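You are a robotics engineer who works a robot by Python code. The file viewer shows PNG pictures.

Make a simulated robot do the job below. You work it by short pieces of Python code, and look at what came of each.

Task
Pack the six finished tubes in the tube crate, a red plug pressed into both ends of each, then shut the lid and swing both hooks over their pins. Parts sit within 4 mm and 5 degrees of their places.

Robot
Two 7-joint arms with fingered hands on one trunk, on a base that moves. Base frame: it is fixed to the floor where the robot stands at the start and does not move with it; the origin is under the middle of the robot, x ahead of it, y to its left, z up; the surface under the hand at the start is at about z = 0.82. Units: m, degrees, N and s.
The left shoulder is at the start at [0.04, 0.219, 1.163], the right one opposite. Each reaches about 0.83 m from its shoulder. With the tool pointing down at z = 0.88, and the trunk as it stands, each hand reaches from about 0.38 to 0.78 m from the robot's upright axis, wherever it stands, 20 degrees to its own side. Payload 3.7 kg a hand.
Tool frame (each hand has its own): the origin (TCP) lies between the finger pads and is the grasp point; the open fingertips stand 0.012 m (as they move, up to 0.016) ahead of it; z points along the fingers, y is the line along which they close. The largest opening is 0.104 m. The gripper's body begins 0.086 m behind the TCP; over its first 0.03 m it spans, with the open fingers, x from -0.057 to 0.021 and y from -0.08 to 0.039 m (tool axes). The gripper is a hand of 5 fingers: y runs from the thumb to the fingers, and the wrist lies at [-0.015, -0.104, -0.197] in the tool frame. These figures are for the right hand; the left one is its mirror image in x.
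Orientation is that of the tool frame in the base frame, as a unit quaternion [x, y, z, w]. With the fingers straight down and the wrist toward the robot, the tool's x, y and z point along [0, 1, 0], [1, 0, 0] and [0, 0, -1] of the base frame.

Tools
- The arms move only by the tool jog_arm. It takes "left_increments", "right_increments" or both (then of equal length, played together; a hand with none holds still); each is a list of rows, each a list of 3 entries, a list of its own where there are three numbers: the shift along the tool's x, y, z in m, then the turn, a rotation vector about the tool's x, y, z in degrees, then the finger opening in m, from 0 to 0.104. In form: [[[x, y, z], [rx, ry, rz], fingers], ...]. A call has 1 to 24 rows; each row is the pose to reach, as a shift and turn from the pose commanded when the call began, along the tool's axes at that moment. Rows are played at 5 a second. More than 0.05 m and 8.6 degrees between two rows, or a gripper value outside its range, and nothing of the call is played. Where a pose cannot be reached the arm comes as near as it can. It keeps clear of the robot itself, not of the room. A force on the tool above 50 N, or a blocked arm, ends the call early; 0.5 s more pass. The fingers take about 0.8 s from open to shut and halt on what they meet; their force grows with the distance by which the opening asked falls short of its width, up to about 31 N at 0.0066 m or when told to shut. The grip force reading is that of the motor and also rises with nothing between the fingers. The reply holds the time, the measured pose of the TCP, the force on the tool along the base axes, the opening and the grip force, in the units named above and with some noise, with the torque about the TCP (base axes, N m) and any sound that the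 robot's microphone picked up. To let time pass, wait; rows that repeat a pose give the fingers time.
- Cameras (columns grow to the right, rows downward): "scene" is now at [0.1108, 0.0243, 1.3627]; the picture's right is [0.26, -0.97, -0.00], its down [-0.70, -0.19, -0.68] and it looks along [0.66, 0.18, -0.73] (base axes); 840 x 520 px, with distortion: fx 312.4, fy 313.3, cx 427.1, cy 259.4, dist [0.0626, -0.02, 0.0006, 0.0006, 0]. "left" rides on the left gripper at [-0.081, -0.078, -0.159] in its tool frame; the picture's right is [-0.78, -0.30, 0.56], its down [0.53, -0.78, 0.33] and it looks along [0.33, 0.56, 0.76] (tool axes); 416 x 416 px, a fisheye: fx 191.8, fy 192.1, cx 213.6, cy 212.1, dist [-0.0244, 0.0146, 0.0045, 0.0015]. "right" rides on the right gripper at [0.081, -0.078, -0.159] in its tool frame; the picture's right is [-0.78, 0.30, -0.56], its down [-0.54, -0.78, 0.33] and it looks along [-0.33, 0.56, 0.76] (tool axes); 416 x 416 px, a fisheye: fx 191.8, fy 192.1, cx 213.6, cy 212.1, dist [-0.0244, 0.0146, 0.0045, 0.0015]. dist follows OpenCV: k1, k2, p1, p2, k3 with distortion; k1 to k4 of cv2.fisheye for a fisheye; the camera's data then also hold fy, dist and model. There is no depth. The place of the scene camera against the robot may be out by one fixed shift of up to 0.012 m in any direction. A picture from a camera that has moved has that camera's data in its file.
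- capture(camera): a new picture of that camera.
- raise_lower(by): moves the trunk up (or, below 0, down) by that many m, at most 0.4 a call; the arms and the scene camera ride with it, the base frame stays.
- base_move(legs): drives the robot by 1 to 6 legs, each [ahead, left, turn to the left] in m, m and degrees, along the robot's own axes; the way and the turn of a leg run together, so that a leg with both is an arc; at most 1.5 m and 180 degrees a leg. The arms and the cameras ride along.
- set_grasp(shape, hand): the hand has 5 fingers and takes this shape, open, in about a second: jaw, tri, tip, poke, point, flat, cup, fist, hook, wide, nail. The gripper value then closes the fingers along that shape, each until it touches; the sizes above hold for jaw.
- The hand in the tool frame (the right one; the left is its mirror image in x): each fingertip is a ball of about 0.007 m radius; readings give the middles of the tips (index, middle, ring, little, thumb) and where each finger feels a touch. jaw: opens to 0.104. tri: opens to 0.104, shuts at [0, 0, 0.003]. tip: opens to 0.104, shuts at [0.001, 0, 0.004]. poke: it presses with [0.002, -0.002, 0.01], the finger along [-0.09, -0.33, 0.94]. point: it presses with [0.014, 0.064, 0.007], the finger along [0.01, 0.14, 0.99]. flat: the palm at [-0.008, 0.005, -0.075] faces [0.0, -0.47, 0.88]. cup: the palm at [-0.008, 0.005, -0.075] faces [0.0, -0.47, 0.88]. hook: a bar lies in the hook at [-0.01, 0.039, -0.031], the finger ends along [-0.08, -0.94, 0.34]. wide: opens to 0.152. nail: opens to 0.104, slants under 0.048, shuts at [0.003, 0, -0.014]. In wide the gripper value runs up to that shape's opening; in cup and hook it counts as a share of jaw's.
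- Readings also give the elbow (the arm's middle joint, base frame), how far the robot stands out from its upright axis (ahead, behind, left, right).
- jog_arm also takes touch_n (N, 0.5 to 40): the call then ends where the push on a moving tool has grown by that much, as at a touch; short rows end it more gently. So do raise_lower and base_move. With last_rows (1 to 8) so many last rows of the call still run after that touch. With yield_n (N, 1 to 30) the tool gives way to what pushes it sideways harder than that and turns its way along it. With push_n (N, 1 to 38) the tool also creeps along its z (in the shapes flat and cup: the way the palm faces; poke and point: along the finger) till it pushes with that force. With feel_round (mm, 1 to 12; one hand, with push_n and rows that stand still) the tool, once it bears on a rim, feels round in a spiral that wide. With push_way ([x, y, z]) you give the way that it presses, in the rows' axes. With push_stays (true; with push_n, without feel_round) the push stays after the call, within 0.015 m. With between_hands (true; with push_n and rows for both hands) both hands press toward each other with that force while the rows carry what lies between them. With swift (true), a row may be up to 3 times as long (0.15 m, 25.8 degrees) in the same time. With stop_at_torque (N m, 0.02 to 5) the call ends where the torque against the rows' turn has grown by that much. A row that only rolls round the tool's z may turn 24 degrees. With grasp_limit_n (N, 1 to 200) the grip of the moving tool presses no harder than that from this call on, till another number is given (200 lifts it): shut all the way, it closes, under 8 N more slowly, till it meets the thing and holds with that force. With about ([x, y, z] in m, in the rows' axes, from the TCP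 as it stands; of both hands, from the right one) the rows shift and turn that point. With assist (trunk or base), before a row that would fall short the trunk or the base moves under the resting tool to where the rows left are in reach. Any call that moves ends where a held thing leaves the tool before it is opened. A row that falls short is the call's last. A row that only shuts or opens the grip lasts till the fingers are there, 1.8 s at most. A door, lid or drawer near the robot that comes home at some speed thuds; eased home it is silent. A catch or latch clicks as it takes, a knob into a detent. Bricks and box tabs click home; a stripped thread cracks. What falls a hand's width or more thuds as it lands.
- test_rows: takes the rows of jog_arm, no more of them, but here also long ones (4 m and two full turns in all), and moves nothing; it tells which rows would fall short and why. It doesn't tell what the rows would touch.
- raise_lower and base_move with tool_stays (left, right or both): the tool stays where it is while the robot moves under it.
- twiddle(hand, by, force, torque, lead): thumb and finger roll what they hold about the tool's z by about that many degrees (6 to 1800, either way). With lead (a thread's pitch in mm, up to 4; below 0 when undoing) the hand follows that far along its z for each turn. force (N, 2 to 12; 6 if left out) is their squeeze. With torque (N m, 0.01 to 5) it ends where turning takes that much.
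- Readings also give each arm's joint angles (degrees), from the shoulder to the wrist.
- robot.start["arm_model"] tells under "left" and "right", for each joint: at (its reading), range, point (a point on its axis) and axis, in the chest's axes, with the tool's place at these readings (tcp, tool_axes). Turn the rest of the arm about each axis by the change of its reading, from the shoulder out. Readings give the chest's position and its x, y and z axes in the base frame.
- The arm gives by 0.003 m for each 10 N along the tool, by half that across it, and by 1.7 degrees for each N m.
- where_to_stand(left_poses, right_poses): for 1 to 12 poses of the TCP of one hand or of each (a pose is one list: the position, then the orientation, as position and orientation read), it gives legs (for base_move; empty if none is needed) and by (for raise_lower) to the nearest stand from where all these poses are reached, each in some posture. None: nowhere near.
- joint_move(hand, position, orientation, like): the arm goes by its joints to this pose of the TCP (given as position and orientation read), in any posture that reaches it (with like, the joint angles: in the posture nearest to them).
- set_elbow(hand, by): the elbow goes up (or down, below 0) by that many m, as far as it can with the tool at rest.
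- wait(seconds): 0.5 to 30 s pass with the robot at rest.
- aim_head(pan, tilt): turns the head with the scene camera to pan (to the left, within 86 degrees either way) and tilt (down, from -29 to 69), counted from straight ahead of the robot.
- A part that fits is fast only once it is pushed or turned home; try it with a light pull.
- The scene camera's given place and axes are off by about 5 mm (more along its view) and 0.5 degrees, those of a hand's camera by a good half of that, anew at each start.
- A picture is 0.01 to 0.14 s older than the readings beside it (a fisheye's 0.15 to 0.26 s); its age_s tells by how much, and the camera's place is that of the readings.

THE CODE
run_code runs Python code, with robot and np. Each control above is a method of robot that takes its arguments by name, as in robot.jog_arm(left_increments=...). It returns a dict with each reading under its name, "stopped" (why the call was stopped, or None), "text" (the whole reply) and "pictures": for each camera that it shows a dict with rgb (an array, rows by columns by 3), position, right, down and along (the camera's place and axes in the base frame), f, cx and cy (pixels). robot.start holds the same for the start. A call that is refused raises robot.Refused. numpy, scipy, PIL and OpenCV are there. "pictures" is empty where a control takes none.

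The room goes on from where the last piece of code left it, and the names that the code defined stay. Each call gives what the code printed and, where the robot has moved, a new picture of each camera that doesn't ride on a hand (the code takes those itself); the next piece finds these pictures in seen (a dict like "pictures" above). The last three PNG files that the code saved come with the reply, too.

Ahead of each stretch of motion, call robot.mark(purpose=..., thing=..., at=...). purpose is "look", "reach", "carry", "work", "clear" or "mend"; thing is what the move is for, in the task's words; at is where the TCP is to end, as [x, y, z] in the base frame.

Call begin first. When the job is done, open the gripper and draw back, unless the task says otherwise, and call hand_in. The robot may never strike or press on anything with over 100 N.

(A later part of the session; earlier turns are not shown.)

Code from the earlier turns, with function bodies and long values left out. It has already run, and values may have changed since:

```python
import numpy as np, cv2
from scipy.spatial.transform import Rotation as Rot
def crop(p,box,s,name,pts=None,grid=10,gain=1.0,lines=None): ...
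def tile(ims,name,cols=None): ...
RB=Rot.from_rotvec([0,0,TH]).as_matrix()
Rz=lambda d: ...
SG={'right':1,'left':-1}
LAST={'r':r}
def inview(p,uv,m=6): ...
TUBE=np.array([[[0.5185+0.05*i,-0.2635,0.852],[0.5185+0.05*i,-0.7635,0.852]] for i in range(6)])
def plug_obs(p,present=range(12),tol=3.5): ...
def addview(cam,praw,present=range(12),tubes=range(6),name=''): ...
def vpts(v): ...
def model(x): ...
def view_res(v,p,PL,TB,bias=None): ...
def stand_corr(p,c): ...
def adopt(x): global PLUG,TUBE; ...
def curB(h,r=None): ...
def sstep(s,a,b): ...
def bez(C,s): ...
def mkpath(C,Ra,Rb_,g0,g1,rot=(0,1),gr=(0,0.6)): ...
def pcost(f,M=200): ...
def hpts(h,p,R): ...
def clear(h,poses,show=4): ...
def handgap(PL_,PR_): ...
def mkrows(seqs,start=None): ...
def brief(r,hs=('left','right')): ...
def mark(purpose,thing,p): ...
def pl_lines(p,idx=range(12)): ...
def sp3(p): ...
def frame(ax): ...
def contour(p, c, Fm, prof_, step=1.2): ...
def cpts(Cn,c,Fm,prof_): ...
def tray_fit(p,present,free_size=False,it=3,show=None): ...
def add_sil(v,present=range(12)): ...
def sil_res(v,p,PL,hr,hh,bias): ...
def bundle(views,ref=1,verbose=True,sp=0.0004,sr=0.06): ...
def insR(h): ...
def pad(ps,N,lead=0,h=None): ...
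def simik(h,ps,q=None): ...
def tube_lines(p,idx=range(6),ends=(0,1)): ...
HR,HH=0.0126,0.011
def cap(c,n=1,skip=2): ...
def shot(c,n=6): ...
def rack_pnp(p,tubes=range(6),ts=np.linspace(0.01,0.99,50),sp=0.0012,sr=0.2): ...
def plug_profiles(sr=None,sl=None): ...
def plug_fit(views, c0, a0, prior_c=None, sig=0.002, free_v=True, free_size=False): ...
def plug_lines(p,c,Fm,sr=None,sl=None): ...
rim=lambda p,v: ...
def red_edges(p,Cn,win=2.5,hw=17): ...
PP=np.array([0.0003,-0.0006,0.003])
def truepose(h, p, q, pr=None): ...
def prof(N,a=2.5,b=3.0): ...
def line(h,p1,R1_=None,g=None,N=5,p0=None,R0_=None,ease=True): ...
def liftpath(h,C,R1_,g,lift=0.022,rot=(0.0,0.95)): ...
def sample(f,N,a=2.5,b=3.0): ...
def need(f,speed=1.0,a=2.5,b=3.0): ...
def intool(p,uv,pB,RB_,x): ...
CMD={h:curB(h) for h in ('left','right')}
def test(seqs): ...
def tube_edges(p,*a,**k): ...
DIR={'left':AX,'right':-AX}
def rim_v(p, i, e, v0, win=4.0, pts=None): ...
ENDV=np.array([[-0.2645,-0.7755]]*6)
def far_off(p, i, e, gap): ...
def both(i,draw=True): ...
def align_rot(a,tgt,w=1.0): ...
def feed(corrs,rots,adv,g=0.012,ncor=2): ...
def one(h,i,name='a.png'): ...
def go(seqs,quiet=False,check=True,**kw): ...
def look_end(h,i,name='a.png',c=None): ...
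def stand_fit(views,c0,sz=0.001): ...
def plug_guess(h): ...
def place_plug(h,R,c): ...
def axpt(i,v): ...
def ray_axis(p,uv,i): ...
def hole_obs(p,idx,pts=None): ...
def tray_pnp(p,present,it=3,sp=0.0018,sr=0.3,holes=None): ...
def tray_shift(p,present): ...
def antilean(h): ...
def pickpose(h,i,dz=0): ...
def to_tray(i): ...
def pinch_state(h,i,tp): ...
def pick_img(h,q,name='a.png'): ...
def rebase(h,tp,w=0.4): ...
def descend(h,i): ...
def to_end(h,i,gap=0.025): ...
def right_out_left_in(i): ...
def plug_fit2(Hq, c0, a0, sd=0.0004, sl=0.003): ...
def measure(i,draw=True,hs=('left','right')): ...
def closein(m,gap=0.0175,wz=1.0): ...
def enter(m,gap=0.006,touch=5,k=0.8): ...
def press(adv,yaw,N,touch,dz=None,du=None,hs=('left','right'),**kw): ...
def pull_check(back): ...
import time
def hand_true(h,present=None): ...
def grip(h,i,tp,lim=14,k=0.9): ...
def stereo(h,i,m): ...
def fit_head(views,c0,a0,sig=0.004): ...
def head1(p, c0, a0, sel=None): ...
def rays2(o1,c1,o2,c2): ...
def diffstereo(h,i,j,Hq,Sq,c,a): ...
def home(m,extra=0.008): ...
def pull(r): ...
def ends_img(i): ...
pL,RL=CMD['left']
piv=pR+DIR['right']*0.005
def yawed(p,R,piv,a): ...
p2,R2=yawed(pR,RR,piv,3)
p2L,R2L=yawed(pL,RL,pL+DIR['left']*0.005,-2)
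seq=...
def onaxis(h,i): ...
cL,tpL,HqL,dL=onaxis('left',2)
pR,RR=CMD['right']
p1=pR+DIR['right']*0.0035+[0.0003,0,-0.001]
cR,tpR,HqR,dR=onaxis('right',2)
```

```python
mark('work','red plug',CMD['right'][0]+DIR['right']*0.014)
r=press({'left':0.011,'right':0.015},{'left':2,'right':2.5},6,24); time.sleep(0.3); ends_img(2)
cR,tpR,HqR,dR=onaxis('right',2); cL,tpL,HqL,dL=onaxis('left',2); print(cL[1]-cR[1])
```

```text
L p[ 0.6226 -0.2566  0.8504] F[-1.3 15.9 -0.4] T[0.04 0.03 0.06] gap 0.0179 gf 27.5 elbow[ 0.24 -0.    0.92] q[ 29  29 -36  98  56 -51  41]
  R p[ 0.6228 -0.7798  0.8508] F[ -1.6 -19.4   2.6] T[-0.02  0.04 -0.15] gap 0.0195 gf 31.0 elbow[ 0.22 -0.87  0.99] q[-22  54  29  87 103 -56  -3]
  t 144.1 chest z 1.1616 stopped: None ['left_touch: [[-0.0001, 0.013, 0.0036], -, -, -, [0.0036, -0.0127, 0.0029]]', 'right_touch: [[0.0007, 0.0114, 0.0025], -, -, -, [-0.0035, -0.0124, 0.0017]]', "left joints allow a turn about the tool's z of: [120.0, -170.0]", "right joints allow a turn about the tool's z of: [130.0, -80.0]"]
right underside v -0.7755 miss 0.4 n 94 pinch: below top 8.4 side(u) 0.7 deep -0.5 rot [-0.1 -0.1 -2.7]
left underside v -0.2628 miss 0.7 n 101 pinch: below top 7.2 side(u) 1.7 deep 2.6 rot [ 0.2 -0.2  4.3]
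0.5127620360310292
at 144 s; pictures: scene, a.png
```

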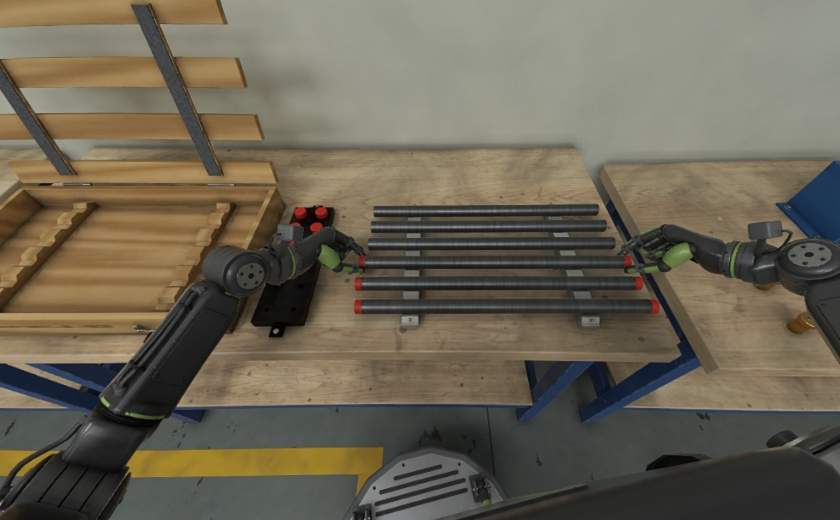

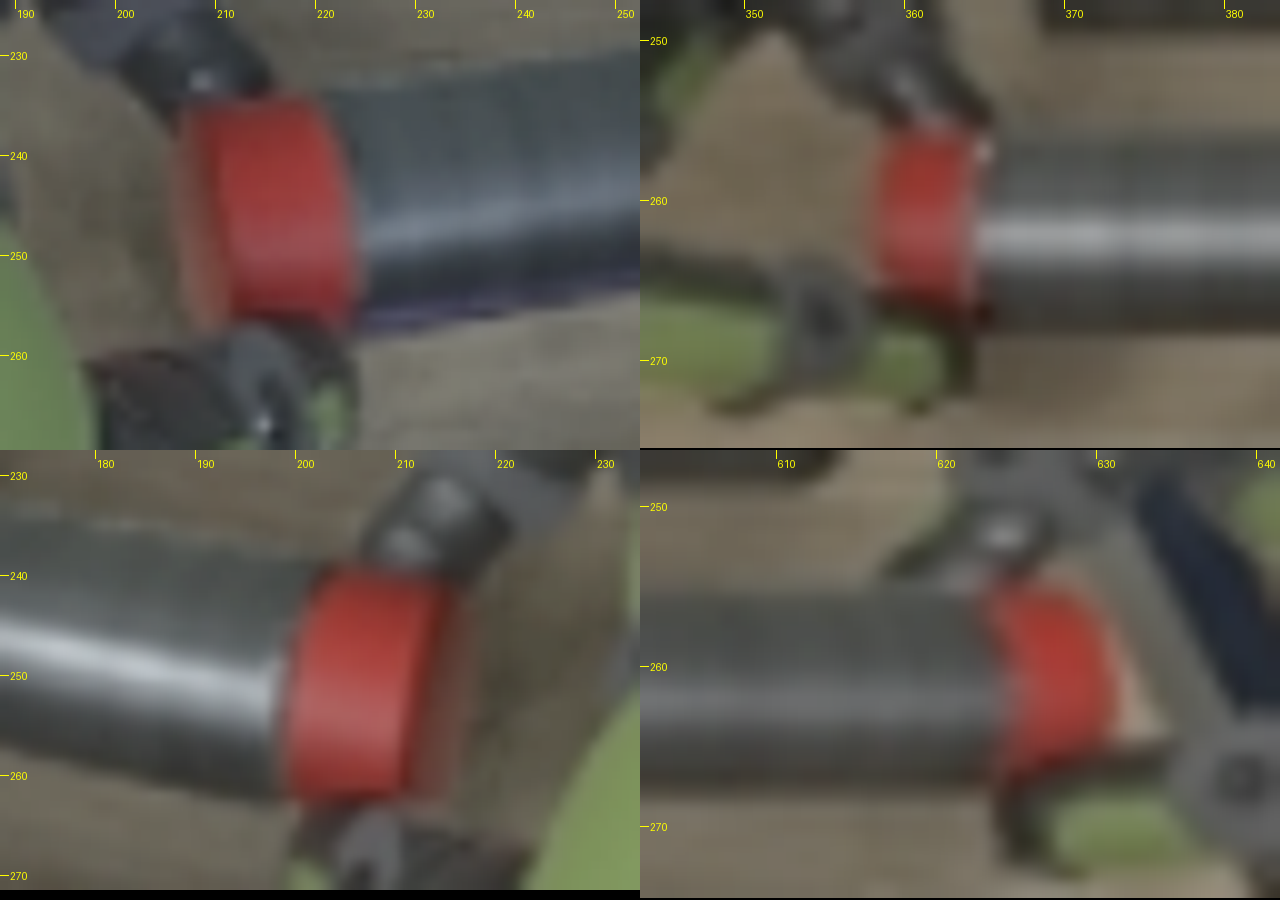

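```python
def pull(r,N=3.0,c=0.00068,unyaw=2.0):
    F=np.mean([abs((RB.T@np.array(r[h+'_wrist_force']))[1]) for h in ('left','right')]); b=(F+N)*c
    mark('work','red plug',CMD['right'][0]-DIR['right']*b)
    seq={}
    for h in ('left','right'):
        p0,R0_=CMD[h]; seq[h]=[]
        for s in (0.3,0.62,0.88,1):
            p_,R_=yawed(p0,R0_,p0+DIR[h]*0.005,SG[h]*unyaw*s); seq[h].append((p_-DIR[h]*b*s,R_,0.012))
    return go(seq)
r=pull(r); time.sleep(0.3); ends_img(2)
cR,tpR,HqR,dR=onaxis('right',2); cL,tpL,HqL,dL=onaxis('left',2); print(cL[1]-cR[1])
```

```text
L p[ 0.6227 -0.2529  0.8491] F[ 0.4 -2.6 -2.5] T[-0.01 -0.05 -0.04] gap 0.0179 gf 26.4 elbow[0.24 0.   0.92] q[ 30  30 -37  96  61 -50  36]
  R p[ 0.6232 -0.7828  0.8477] F[1.6 1.9 1.5] T[ 0.01 -0.   -0.05] gap 0.0199 gf 31.3 elbow[ 0.23 -0.87  0.99] q[-20  54  28  84 106 -59  -8]
  t 145.4 chest z 1.1621 stopped: None ['left_touch: [[-0.0007, 0.012, 0.0039], -, -, -, [-0.001, -0.0131, 0.0031]]', 'right_touch: [[0.0011, 0.0123, 0.0038], -, -, -, [-0.0012, -0.0129, 0.0023]]', "left joints allow a turn about the tool's z of: [110.0, -160.0]", "right joints allow a turn about the tool's z of: [130.0, -70.0]"]
right underside v -0.7756 miss 0.0 n 107 pinch: below top 5.0 side(u) -0.2 deep 2.8 rot [ 0.1 -0.3 -0.1]
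left underside v -0.2631 miss 0.4 n 100 pinch: below top 3.3 side(u) 3.2 deep 3.9 rot [-0.6 -0.5  1.6]
0.5125594555276609
at 145 s; pictures: scene, a.png
```

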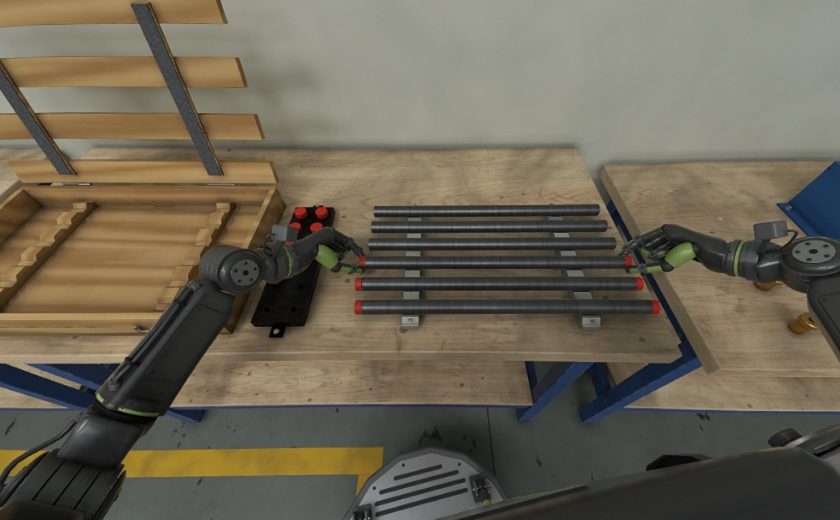

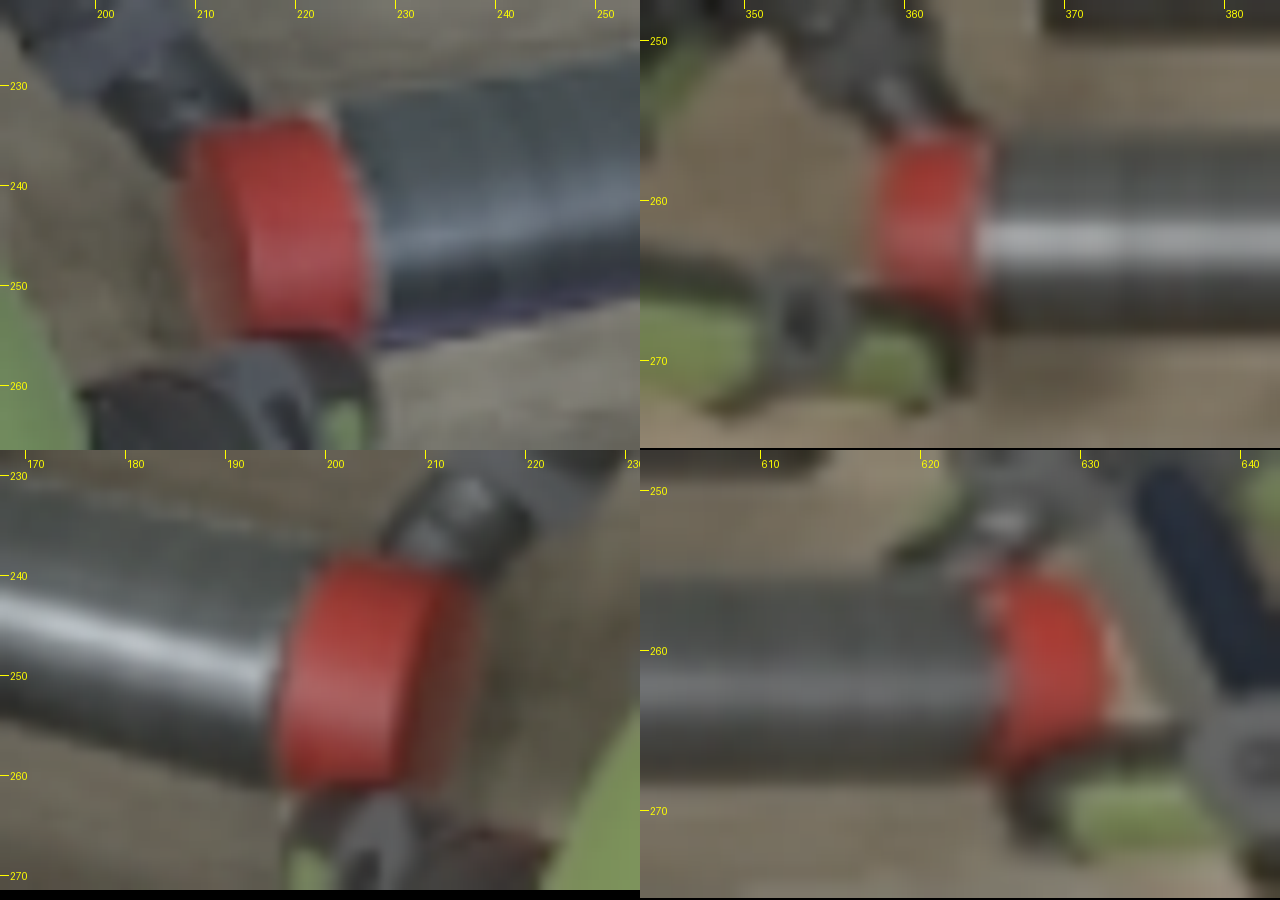

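```python
pR,RR=CMD['right']; mark('work','red plug',pR-DIR['right']*0.003)
r=go({'right':[(pR-DIR['right']*0.0018,RR,0.012),(pR-DIR['right']*0.003,RR,0.012)]}); brief(r,['left']); time.sleep(0.3); ends_img(2)
cR,tpR,HqR,dR=onaxis('right',2); cL,tpL,HqL,dL=onaxis('left',2); print(cL[1]-cR[1])
```

```text
R p[ 0.6234 -0.784   0.848 ] F[2.7 6.8 0.6] T[ 0.02 -0.   -0.1 ] gap 0.0199 gf 31.5 elbow[ 0.23 -0.87  0.99] q[-20  54  28  83 107 -60  -8]
  t 146.3 chest z 1.1631 stopped: None ['left_touch: [[-0.0016, 0.0117, 0.0042], -, -, -, [-0.0015, -0.0123, 0.0036]]', 'right_touch: [[0.0007, 0.0132, 0.004], -, -, -, [-0.0009, -0.0117, 0.0022]]', "right joints allow a turn about the tool's z of: [130.0, -70.0]"]
  L p[ 0.6226 -0.2528  0.849 ] F[-0.2 -2.9 -0.3] T[ 0.    0.02 -0.01] gap 0.0176 gf 26.5 elbow[0.24 0.   0.92] q[ 30  30 -37  96  61 -50  36]
  t 146.3 chest z 1.1631 stopped: None ['left_touch: [[-0.0016, 0.0117, 0.0042], -, -, -, [-0.0015, -0.0123, 0.0036]]', 'right_touch: [[0.0007, 0.0132, 0.004], -, -, -, [-0.0009, -0.0117, 0.0022]]', "right joints allow a turn about the tool's z of: [130.0, -70.0]"]
right underside v -0.7771 miss 0.0 n 100 pinch: below top 5.0 side(u) 1.7 deep 2.9 rot [ 0.2 -0.2  0.1]
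left underside v -0.2633 miss 0.1 n 106 pinch: below top 2.8 side(u) 3.0 deep 4.0 rot [-0.6 -0.5  1.6]
0.5137891962344607
at 146 s; pictures: scene, a.png
```

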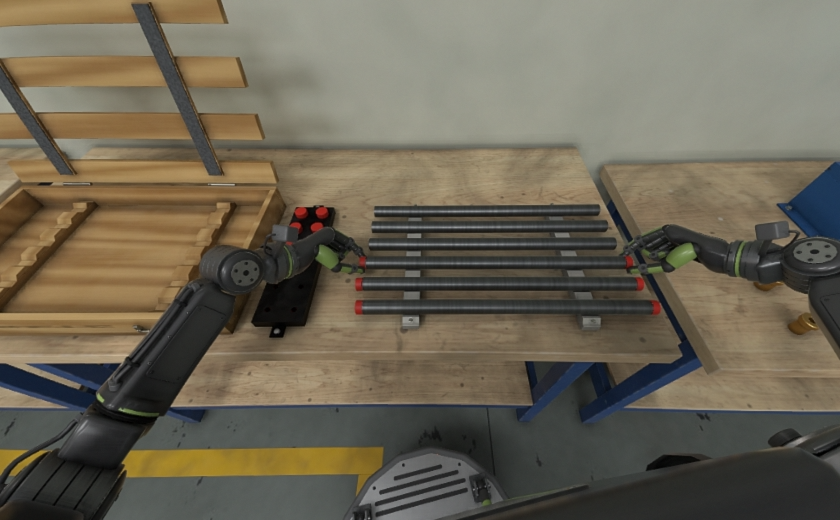

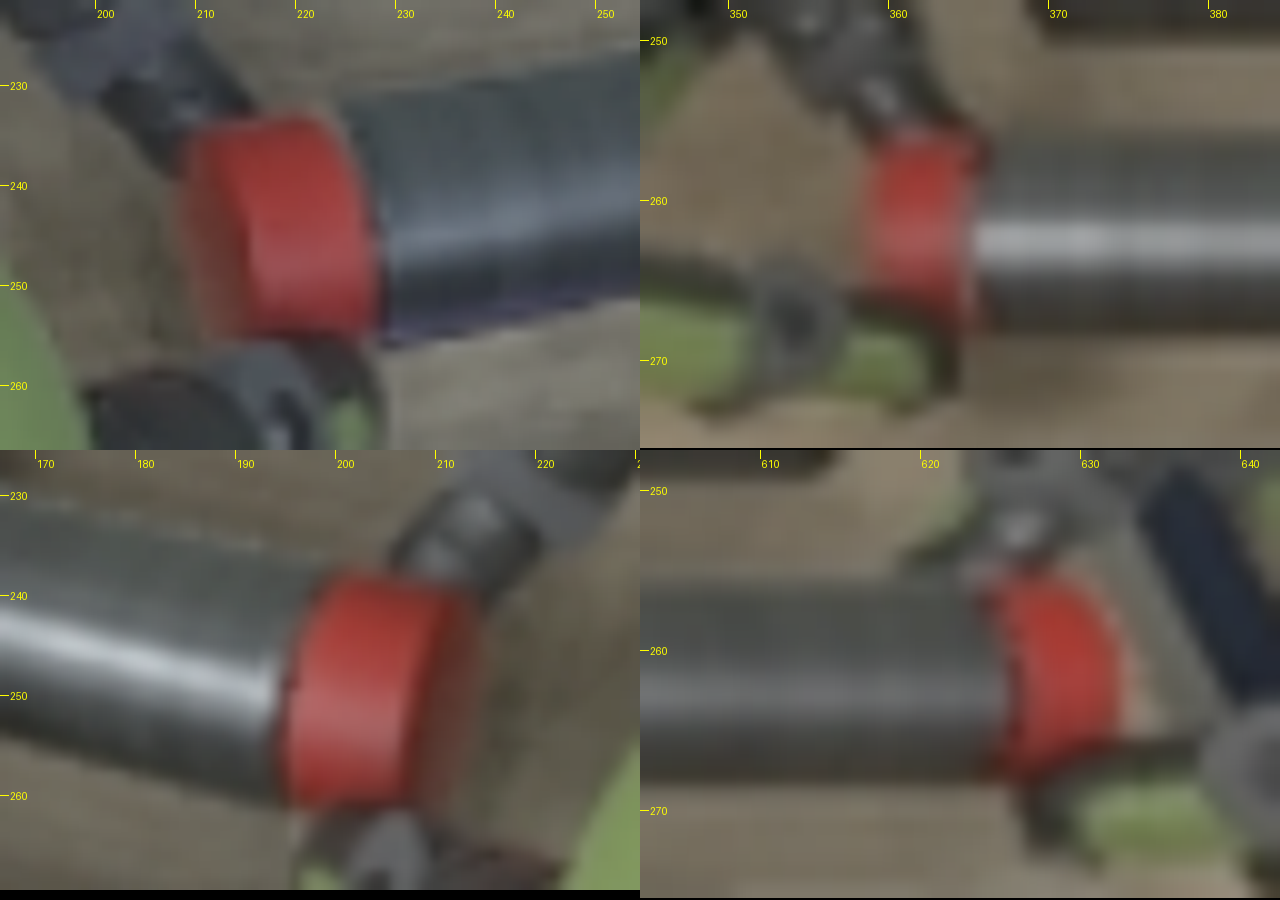

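```python
pR,RR=CMD['right']; mark('mend','red plug',pR-DIR['right']*0.006)
r=go({'right':[(pR-DIR['right']*d,RR,0.012) for d in (0.002,0.004,0.006)]},touch_n=5); brief(r,['left']); time.sleep(0.3); ends_img(2)
cR,tpR,HqR,dR=onaxis('right',2); cL,tpL,HqL,dL=onaxis('left',2); print(cL[1]-cR[1])
```

```text
R p[ 0.6224 -0.793   0.8481] F[-0.4  0.1  0.1] T[0. 0. 0.] gap 0.0178 gf 30.6 elbow[ 0.23 -0.87  0.99] q[-19  55  28  81 107 -61 -10]
  t 147.5 chest z 1.1614 stopped: None ['left_touch: [[-0.0005, 0.0115, 0.0034], -, -, -, [-0.0006, -0.0134, 0.0029]]', 'right_touch: [[0.0012, 0.0095, 0.0015], -, -, -, [-0.0126, -0.0104, 0.0002]]', "right joints allow a turn about the tool's z of: [130.0, -70.0]", 'heard: pop']
  L p[ 0.6227 -0.2529  0.8492] F[ 1.  -2.8  0.5] T[-0.03  0.03 -0.02] gap 0.018 gf 16.3 elbow[0.24 0.   0.92] q[ 30  30 -37  96  61 -50  36]
  t 147.5 chest z 1.1614 stopped: None ['left_touch: [[-0.0005, 0.0115, 0.0034], -, -, -, [-0.0006, -0.0134, 0.0029]]', 'right_touch: [[0.0012, 0.0095, 0.0015], -, -, -, [-0.0126, -0.0104, 0.0002]]', "right joints allow a turn about the tool's z of: [130.0, -70.0]", 'heard: pop']
right underside v -0.7746 miss 0.6 n 19 pinch: below top -6.1 side(u) 0.4 deep 3.1 rot [ 0.1  0.1 -0.1]
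left underside v -0.2626 miss 0.4 n 111 pinch: below top 3.4 side(u) 2.9 deep 3.6 rot [-0.3 -0.2  1.7]
0.5119865658416898
at 148 s; pictures: scene, a.png
```

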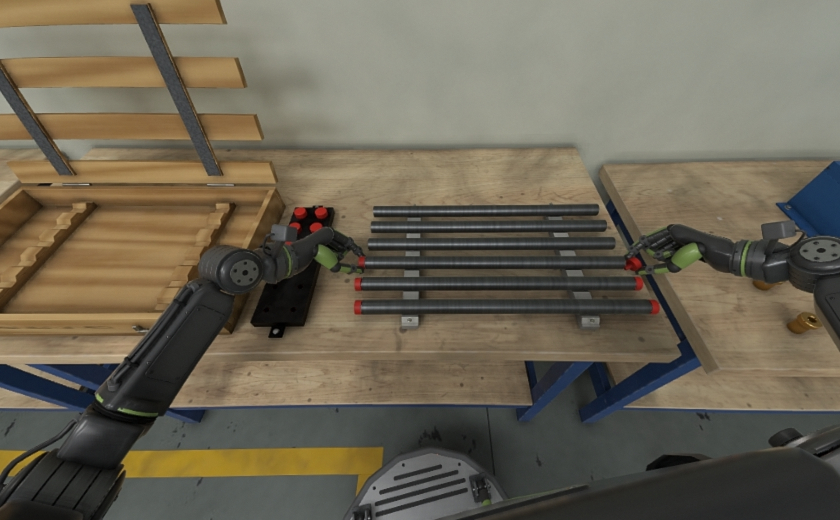

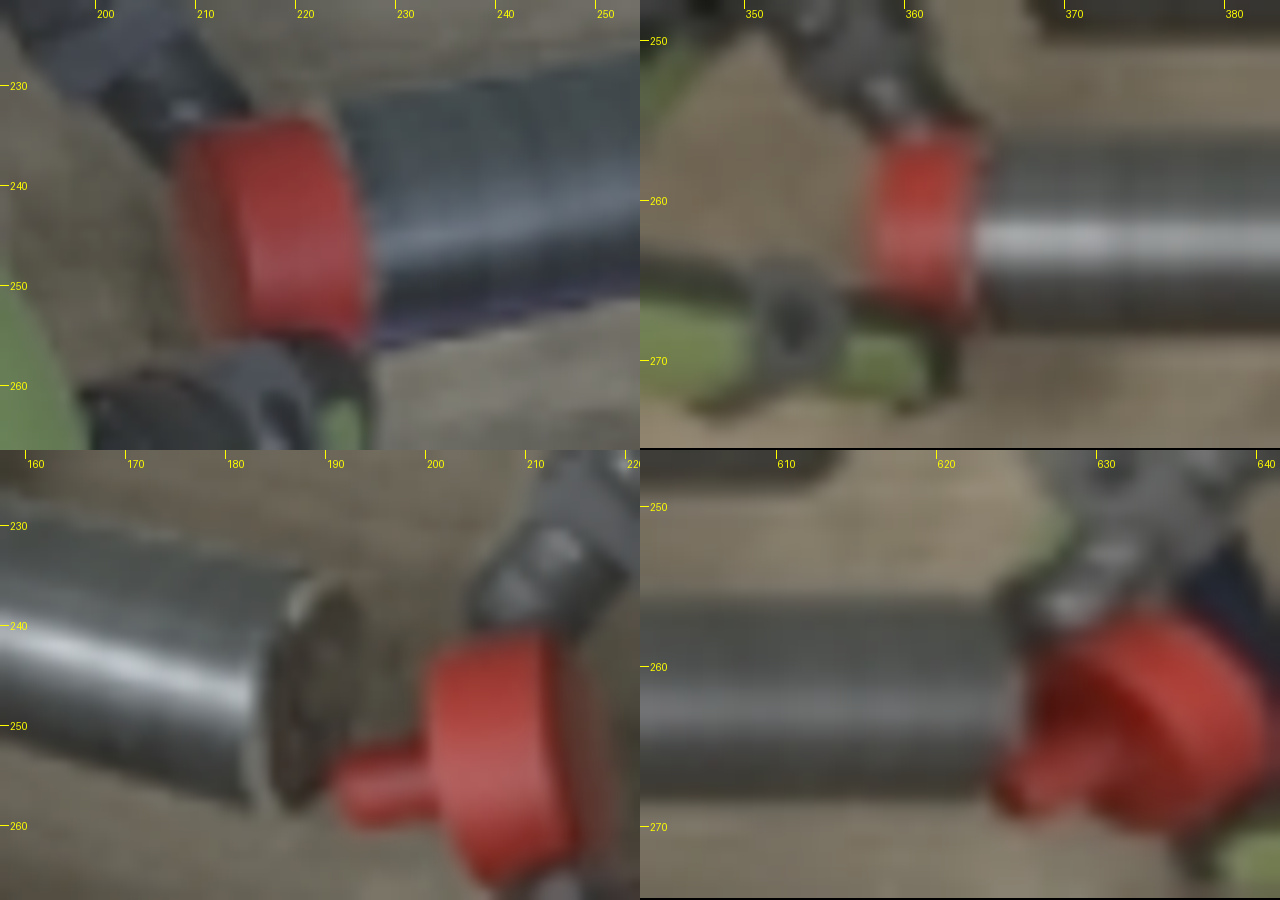

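```python
H=shot('right',3); S=shot('scene',3)
ims=[crop(H,(165,205,255,295),10,None,gain=1.5),crop(S,(610,230,670,290),15,None,gain=1.4)]; tile(ims,'a.png',2)
print(LAST['r']['right_fingertips'])
```

```text
[[0.0033, 0.0129, 0.0027], [-0.0092, -0.003, -0.0589], [-0.025, -0.0048, -0.0664], [-0.0368, -0.0058, -0.0714], [-0.0159, -0.0144, -0.0007]]
at 148 s; pictures: a.png
```

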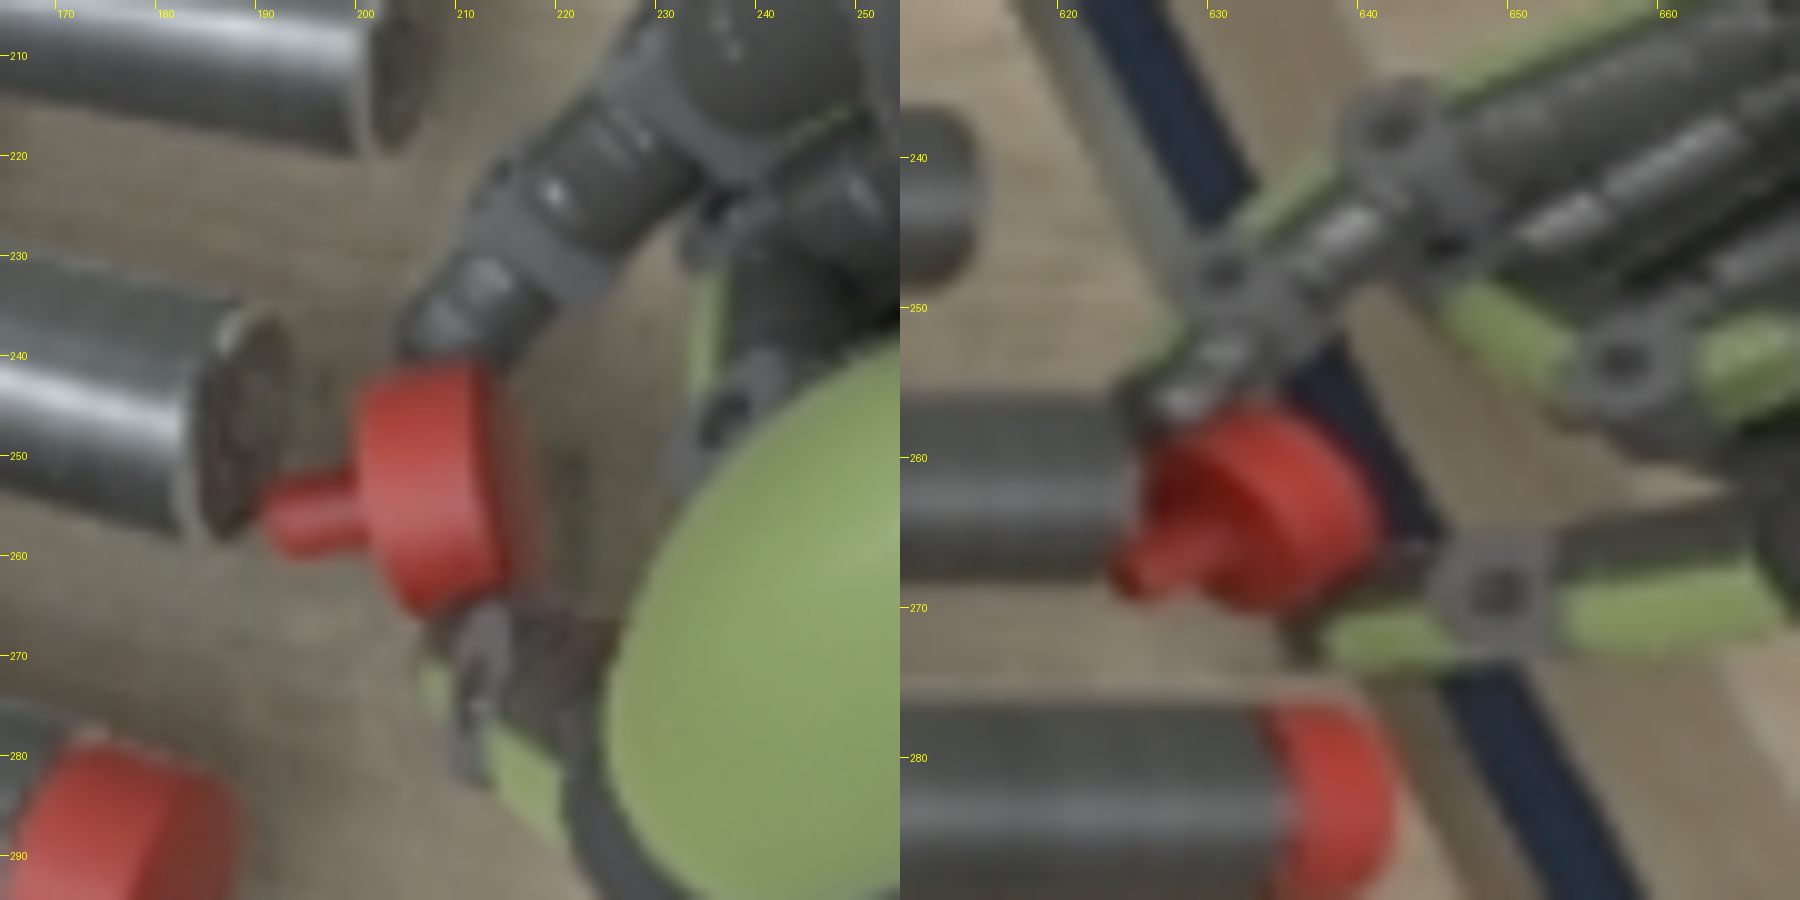

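```python
pR,RR=CMD['right']; p1=pR-DIR['right']*0.007; mark('mend','red plug',p1)
r=go({'right':[(pR-DIR['right']*0.004,RR,0.012),(p1,RR,0.012)]},quiet=True)
r=go({'right':[(p1,RR,0.012),(p1,RR,0.012)]},grasp_limit_n=14); print(r['right_fingertips'][::4]); time.sleep(0.3)
H=shot('right',3); S=shot('scene',3)
ims=[crop(H,(165,205,255,295),10,None,gain=1.5),crop(S,(610,230,670,290),15,None,gain=1.4)]; tile(ims,'a.png',2)
```

```text
R p[ 0.6231 -0.7994  0.8477] F[-0.9 -1.1  1. ] T[ 0.02 -0.   -0.04] gap 0.0222 gf 10.3 elbow[ 0.23 -0.87  0.99] q[-18  55  28  80 108 -62 -10]
  t 149.2 chest z 1.1614 stopped: None ['left_mean force: [0.76, -2.72, -0.04]', 'left_touch: [[-0.001, 0.0136, 0.0042], -, -, -, [-0.0004, -0.0122, 0.0034]]', 'right_mean force: [0.2, 0.1, -0.19]', 'right_touch: [[0.001, 0.0117, 0.0042], -, -, -, [-0.0014, -0.0125, 0.0022]]', "right joints allow a turn about the tool's z of: [130.0, -60.0]"]
[[0.0016, 0.0155, 0.0038], [-0.002, -0.0179, 0.0018]]
at 149 s; pictures: scene, a.png
```

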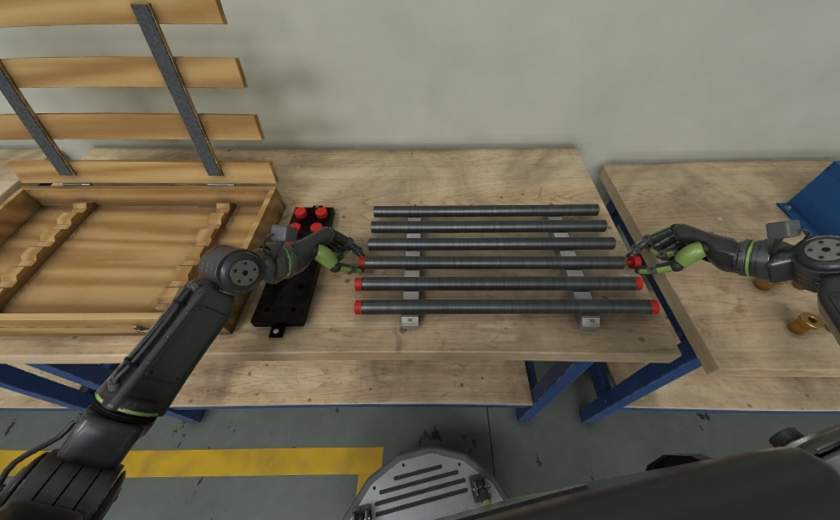

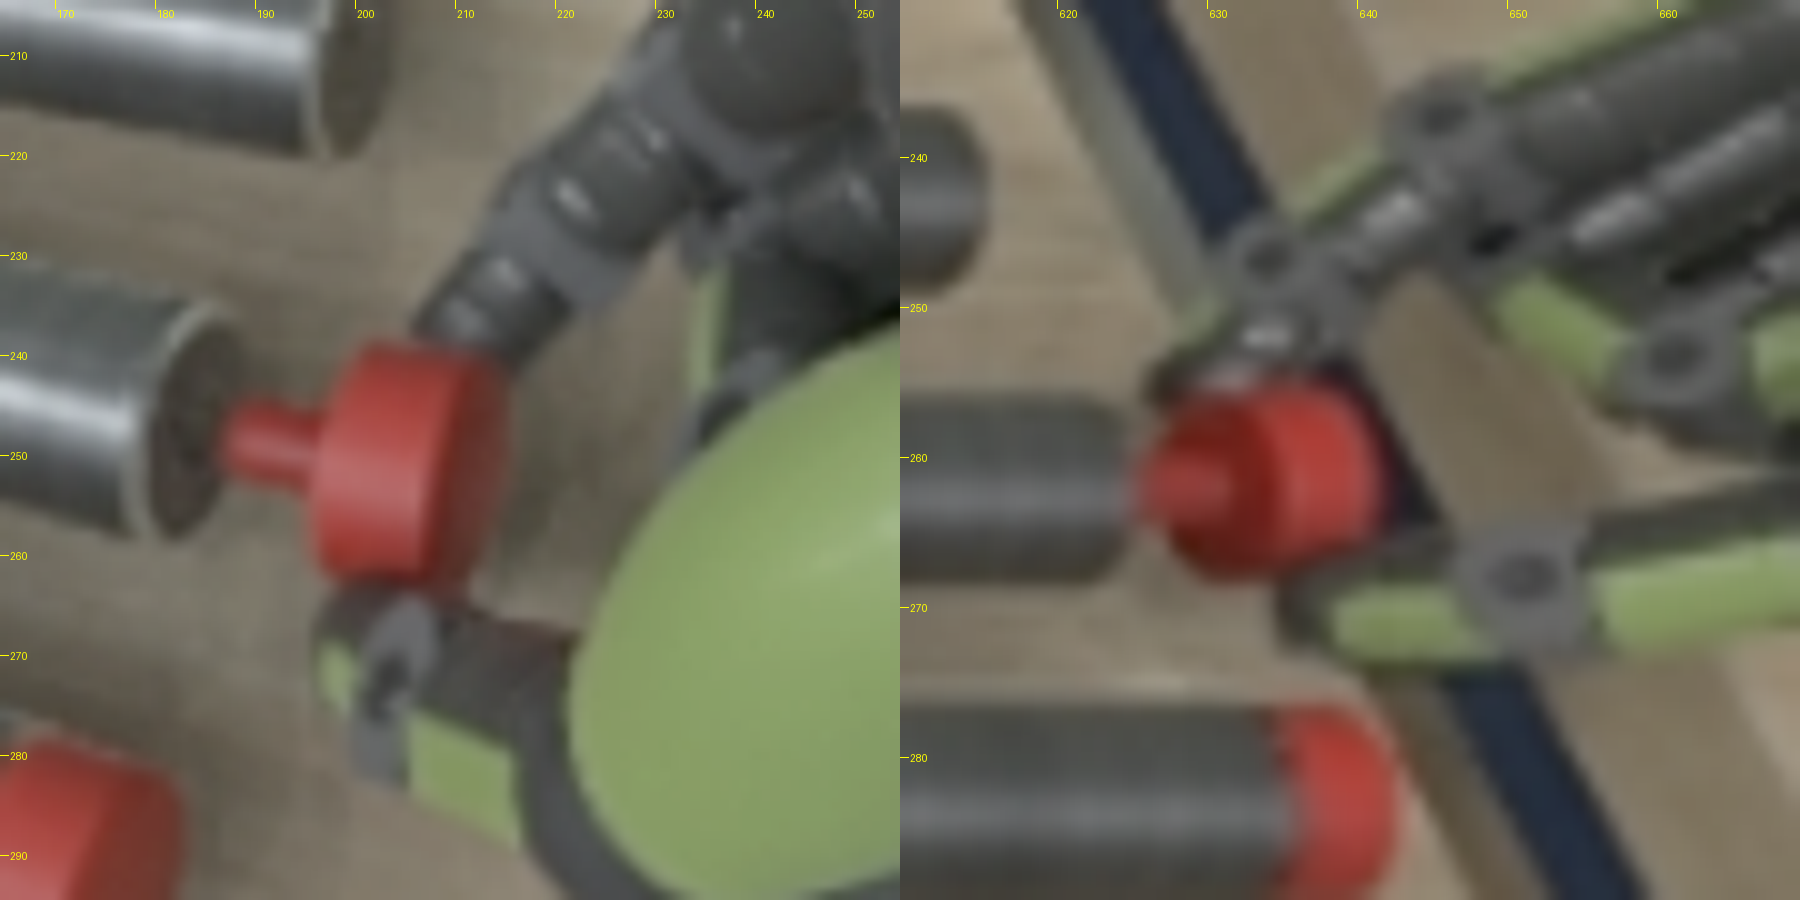

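```python
m=measure(2,hs=('right',))
Sq=rack_pnp(shot('scene',10))[0]; f=m['right']['f']
X=diffstereo('right',2,1,m['right']['H'],Sq,f['c'],f['a'])
```

```text
right: edges 166 y [ 0.3 -2.6 -0.6] held [0.5 0. ] tip [0.5 0.1] ax [0.1 0.4] | fit head [ 0.2 -0.8] tip [ 0.1 -1.4] ax [-0.6 -2.8] shift [-0.3 -1.9 -0.8] | face -0.7755 gap 18.3 n 98
ref [ 0.5715 -0.776   0.8513] 0.2 scene shift [-0.4 -1.9  1.2] held [ 0.6216 -0.7939  0.8507] [ 0.   0.  -0.6] miss 0.7 (162, 35, 109, 25) dist 0.1955 0.1958
at 149 s; pictures: a.png
```

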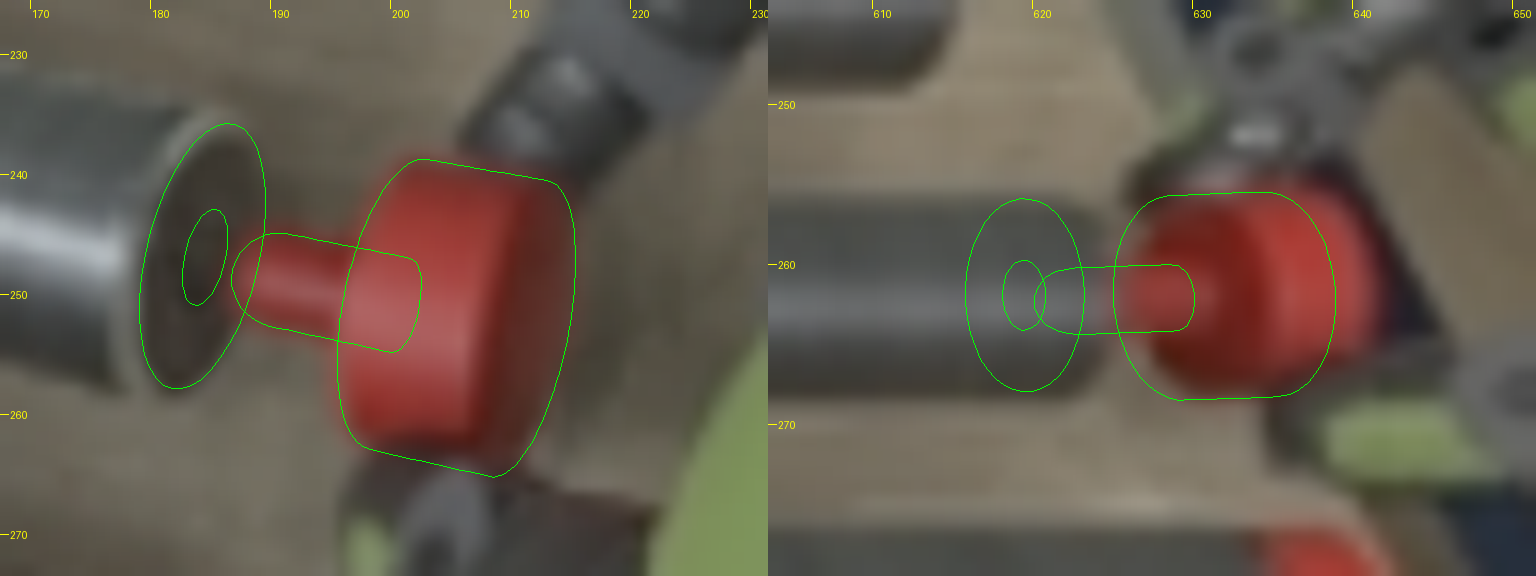

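```python
corrs={'right':np.array([0,0,0.0017]),'left':np.zeros(3)}; rots={h:np.zeros(3) for h in corrs}
adv={'right':[0.0015,0.004,0.007,0.0098,0.0103],'left':[0.001,0.002,0.003,0.003,0.003]}
mark('mend','red plug',CMD['right'][0]+DIR['right']*0.0103)
r=go(feed(corrs,rots,adv,ncor=1),touch_n=4); time.sleep(0.3); m=measure(2,hs=('right',))
```

```text
R p[ 0.6245 -0.7916  0.8508] F[ 2.1 -2.6 -0.1] T[ 0.03  0.03 -0.03] gap 0.0222 gf 14.6 elbow[ 0.23 -0.87  0.99] q[-19  55  28  82 107 -60  -9]
  L p[ 0.6219 -0.2538  0.8492] F[ 2.2 -0.3 -0.8] T[ 0.   -0.03  0.04] gap 0.0189 gf 13.6 elbow[ 0.24 -0.    0.93] q[ 30  30 -37  97  60 -50  36]
  t 150.7 chest z 1.1612 stopped: None ['left_touch: [[0.0002, 0.0131, 0.0042], -, -, -, [0.0014, -0.0119, 0.0022]]', 'right_touch: [[-0.0004, 0.0125, 0.004], -, -, -, [-0.0041, -0.0133, 0.0025]]', "left joints allow a turn about the tool's z of: [110.0, -160.0]", "right joints allow a turn about the tool's z of: [130.0, -70.0]"]
right: edges 183 y [ 0.2 -2.5 -1.1] held [0.6 2.8] tip [0.7 2.9] ax [0.5 0.3] | fit head [-0.2  1.2] tip [-1.2  0.6] ax [-4.8 -2.7] shift [-0.8 -3.3 -1.7] | face -0.7748 gap 11.5 n 89
at 151 s; pictures: scene, a.png
```

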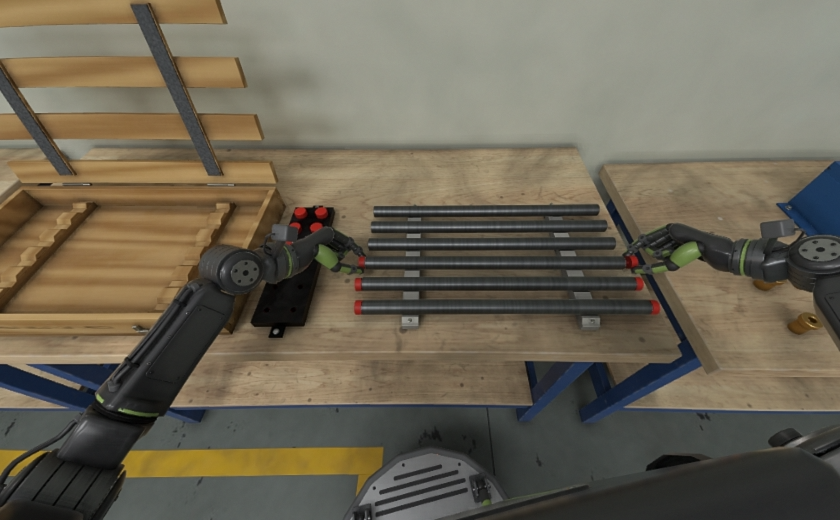

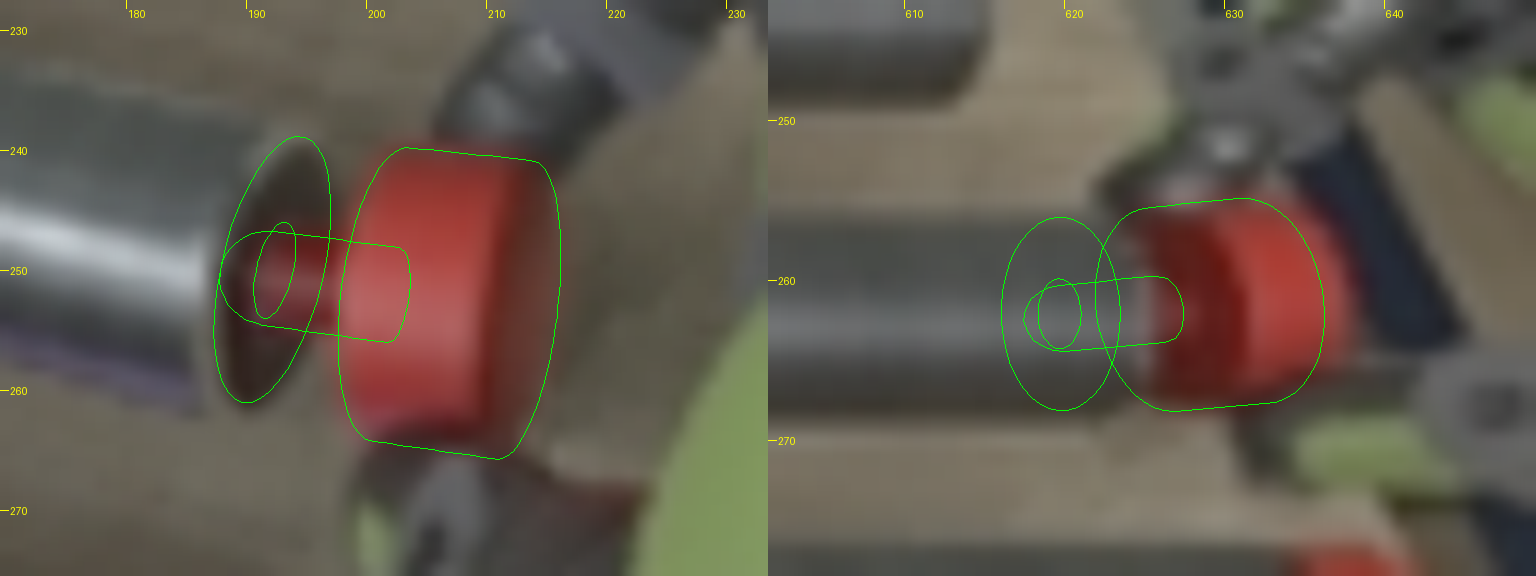

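```python
mark('mend','red plug',CMD['right'][0]+DIR['right']*0.005)
r=press({'left':0.001,'right':0.005},{'left':0.5,'right':3},4,6,dz={'right':-0.0007}); time.sleep(0.3); m=measure(2,hs=('right',))
```

```text
L p[ 0.6226 -0.2549  0.85  ] F[0.7 0.9 0.7] T[-0.   -0.01 -0.02] gap 0.0172 gf 17.2 elbow[ 0.24 -0.    0.92] q[ 29  30 -36  97  60 -50  37]
  R p[ 0.6238 -0.787   0.8496] F[ 1.5 -4.5  0.6] T[ 0.    0.01 -0.03] gap 0.0219 gf 14.2 elbow[ 0.22 -0.87  0.99] q[-21  54  29  85 105 -57  -5]
  t 152.0 chest z 1.1624 stopped: None ['left_touch: [[0.0, 0.0132, 0.0033], -, -, -, [0.0015, -0.0117, 0.0026]]', 'right_touch: [[-0.001, 0.0116, 0.0043], -, -, -, [-0.0037, -0.0127, 0.0016]]', "left joints allow a turn about the tool's z of: [110.0, -160.0]", "right joints allow a turn about the tool's z of: [130.0, -80.0]"]
right: edges 167 y [-0.2 -2.1 -2. ] held [1.1 1.1] tip [1.8 1.2] ax [2.8 0.4] | fit head [-0.3  0. ] tip [-1.7  2.2] ax [-7.2 10.2] shift [-1.4 -1.2 -1.1] | face -0.7745 gap 4.5 n 56
at 152 s; pictures: scene, a.png
```

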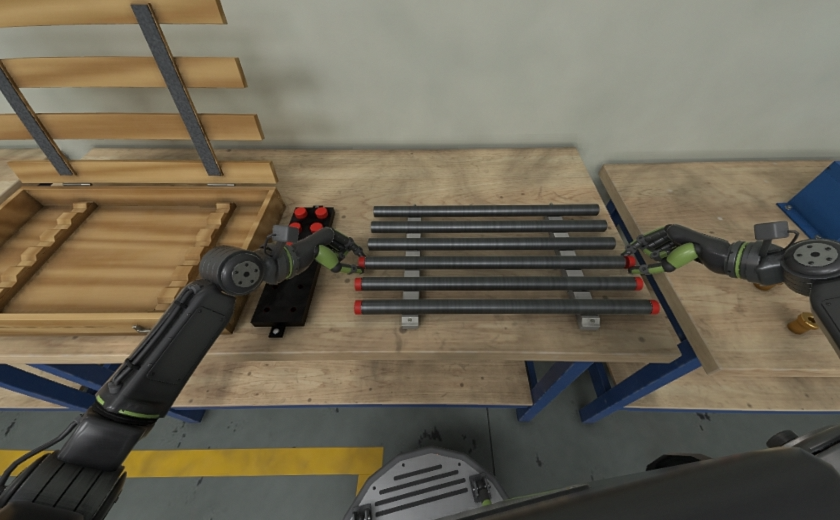

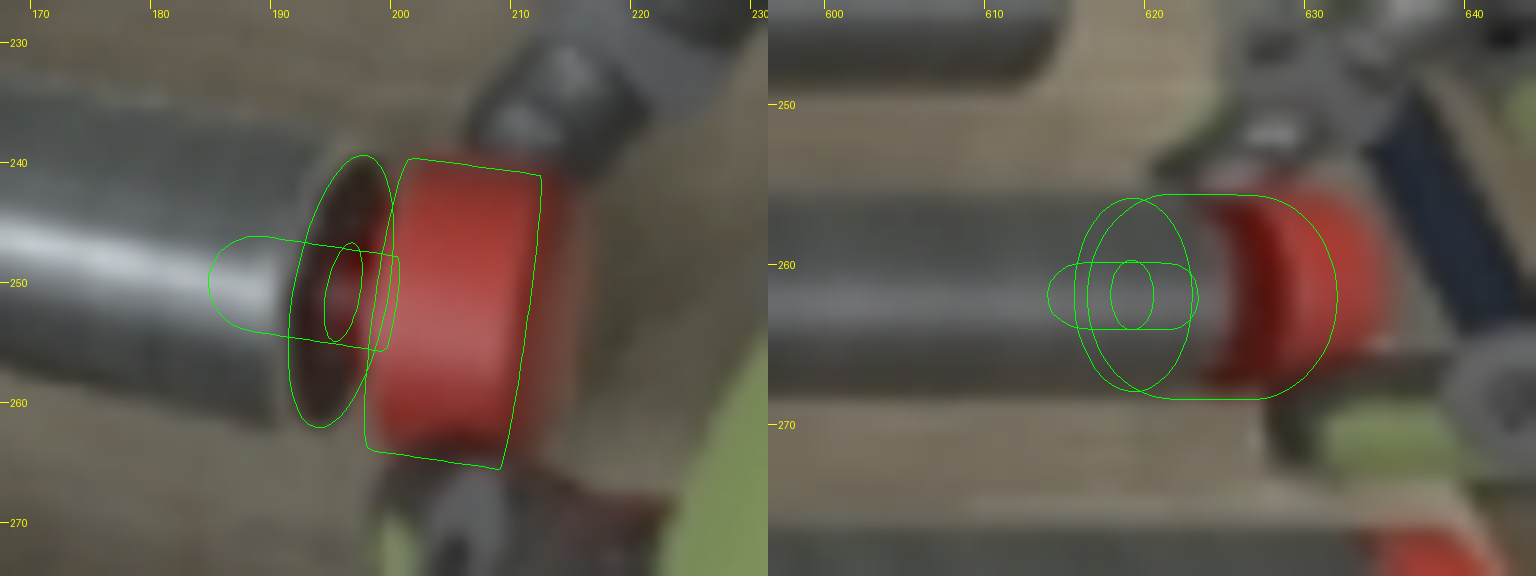

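```python
mark('work','red plug',CMD['right'][0]+DIR['right']*0.016)
r=press({'left':0.0105,'right':0.0165},{'left':2,'right':1.5},7,22,grasp_limit_n=200); time.sleep(0.3); ends_img(2)
```

```text
L p[ 0.6222 -0.2559  0.8506] F[-0.6 17.9  2.7] T[0.07 0.03 0.05] gap 0.0177 gf 26.7 elbow[ 0.24 -0.01  0.92] q[ 28  29 -36  99  55 -50  42]
  R p[ 0.6237 -0.7789  0.8506] F[ -1.7 -23.4   1.9] T[-0.04  0.06 -0.23] gap 0.0186 gf 31.2 elbow[ 0.22 -0.87  0.99] q[-24  53  30  89 102 -54  -1]
  t 153.8 chest z 1.1614 stopped: None ['left_touch: [[0.0003, 0.0133, 0.0042], -, -, -, [0.004, -0.0121, 0.0029]]', 'right_touch: [[-0.0008, 0.0127, 0.0032], -, -, -, [-0.01, -0.0113, 0.0015]]', "left joints allow a turn about the tool's z of: [120.0, -170.0]", "right joints allow a turn about the tool's z of: [140.0, -90.0]"]
at 154 s; pictures: scene, a.png
```

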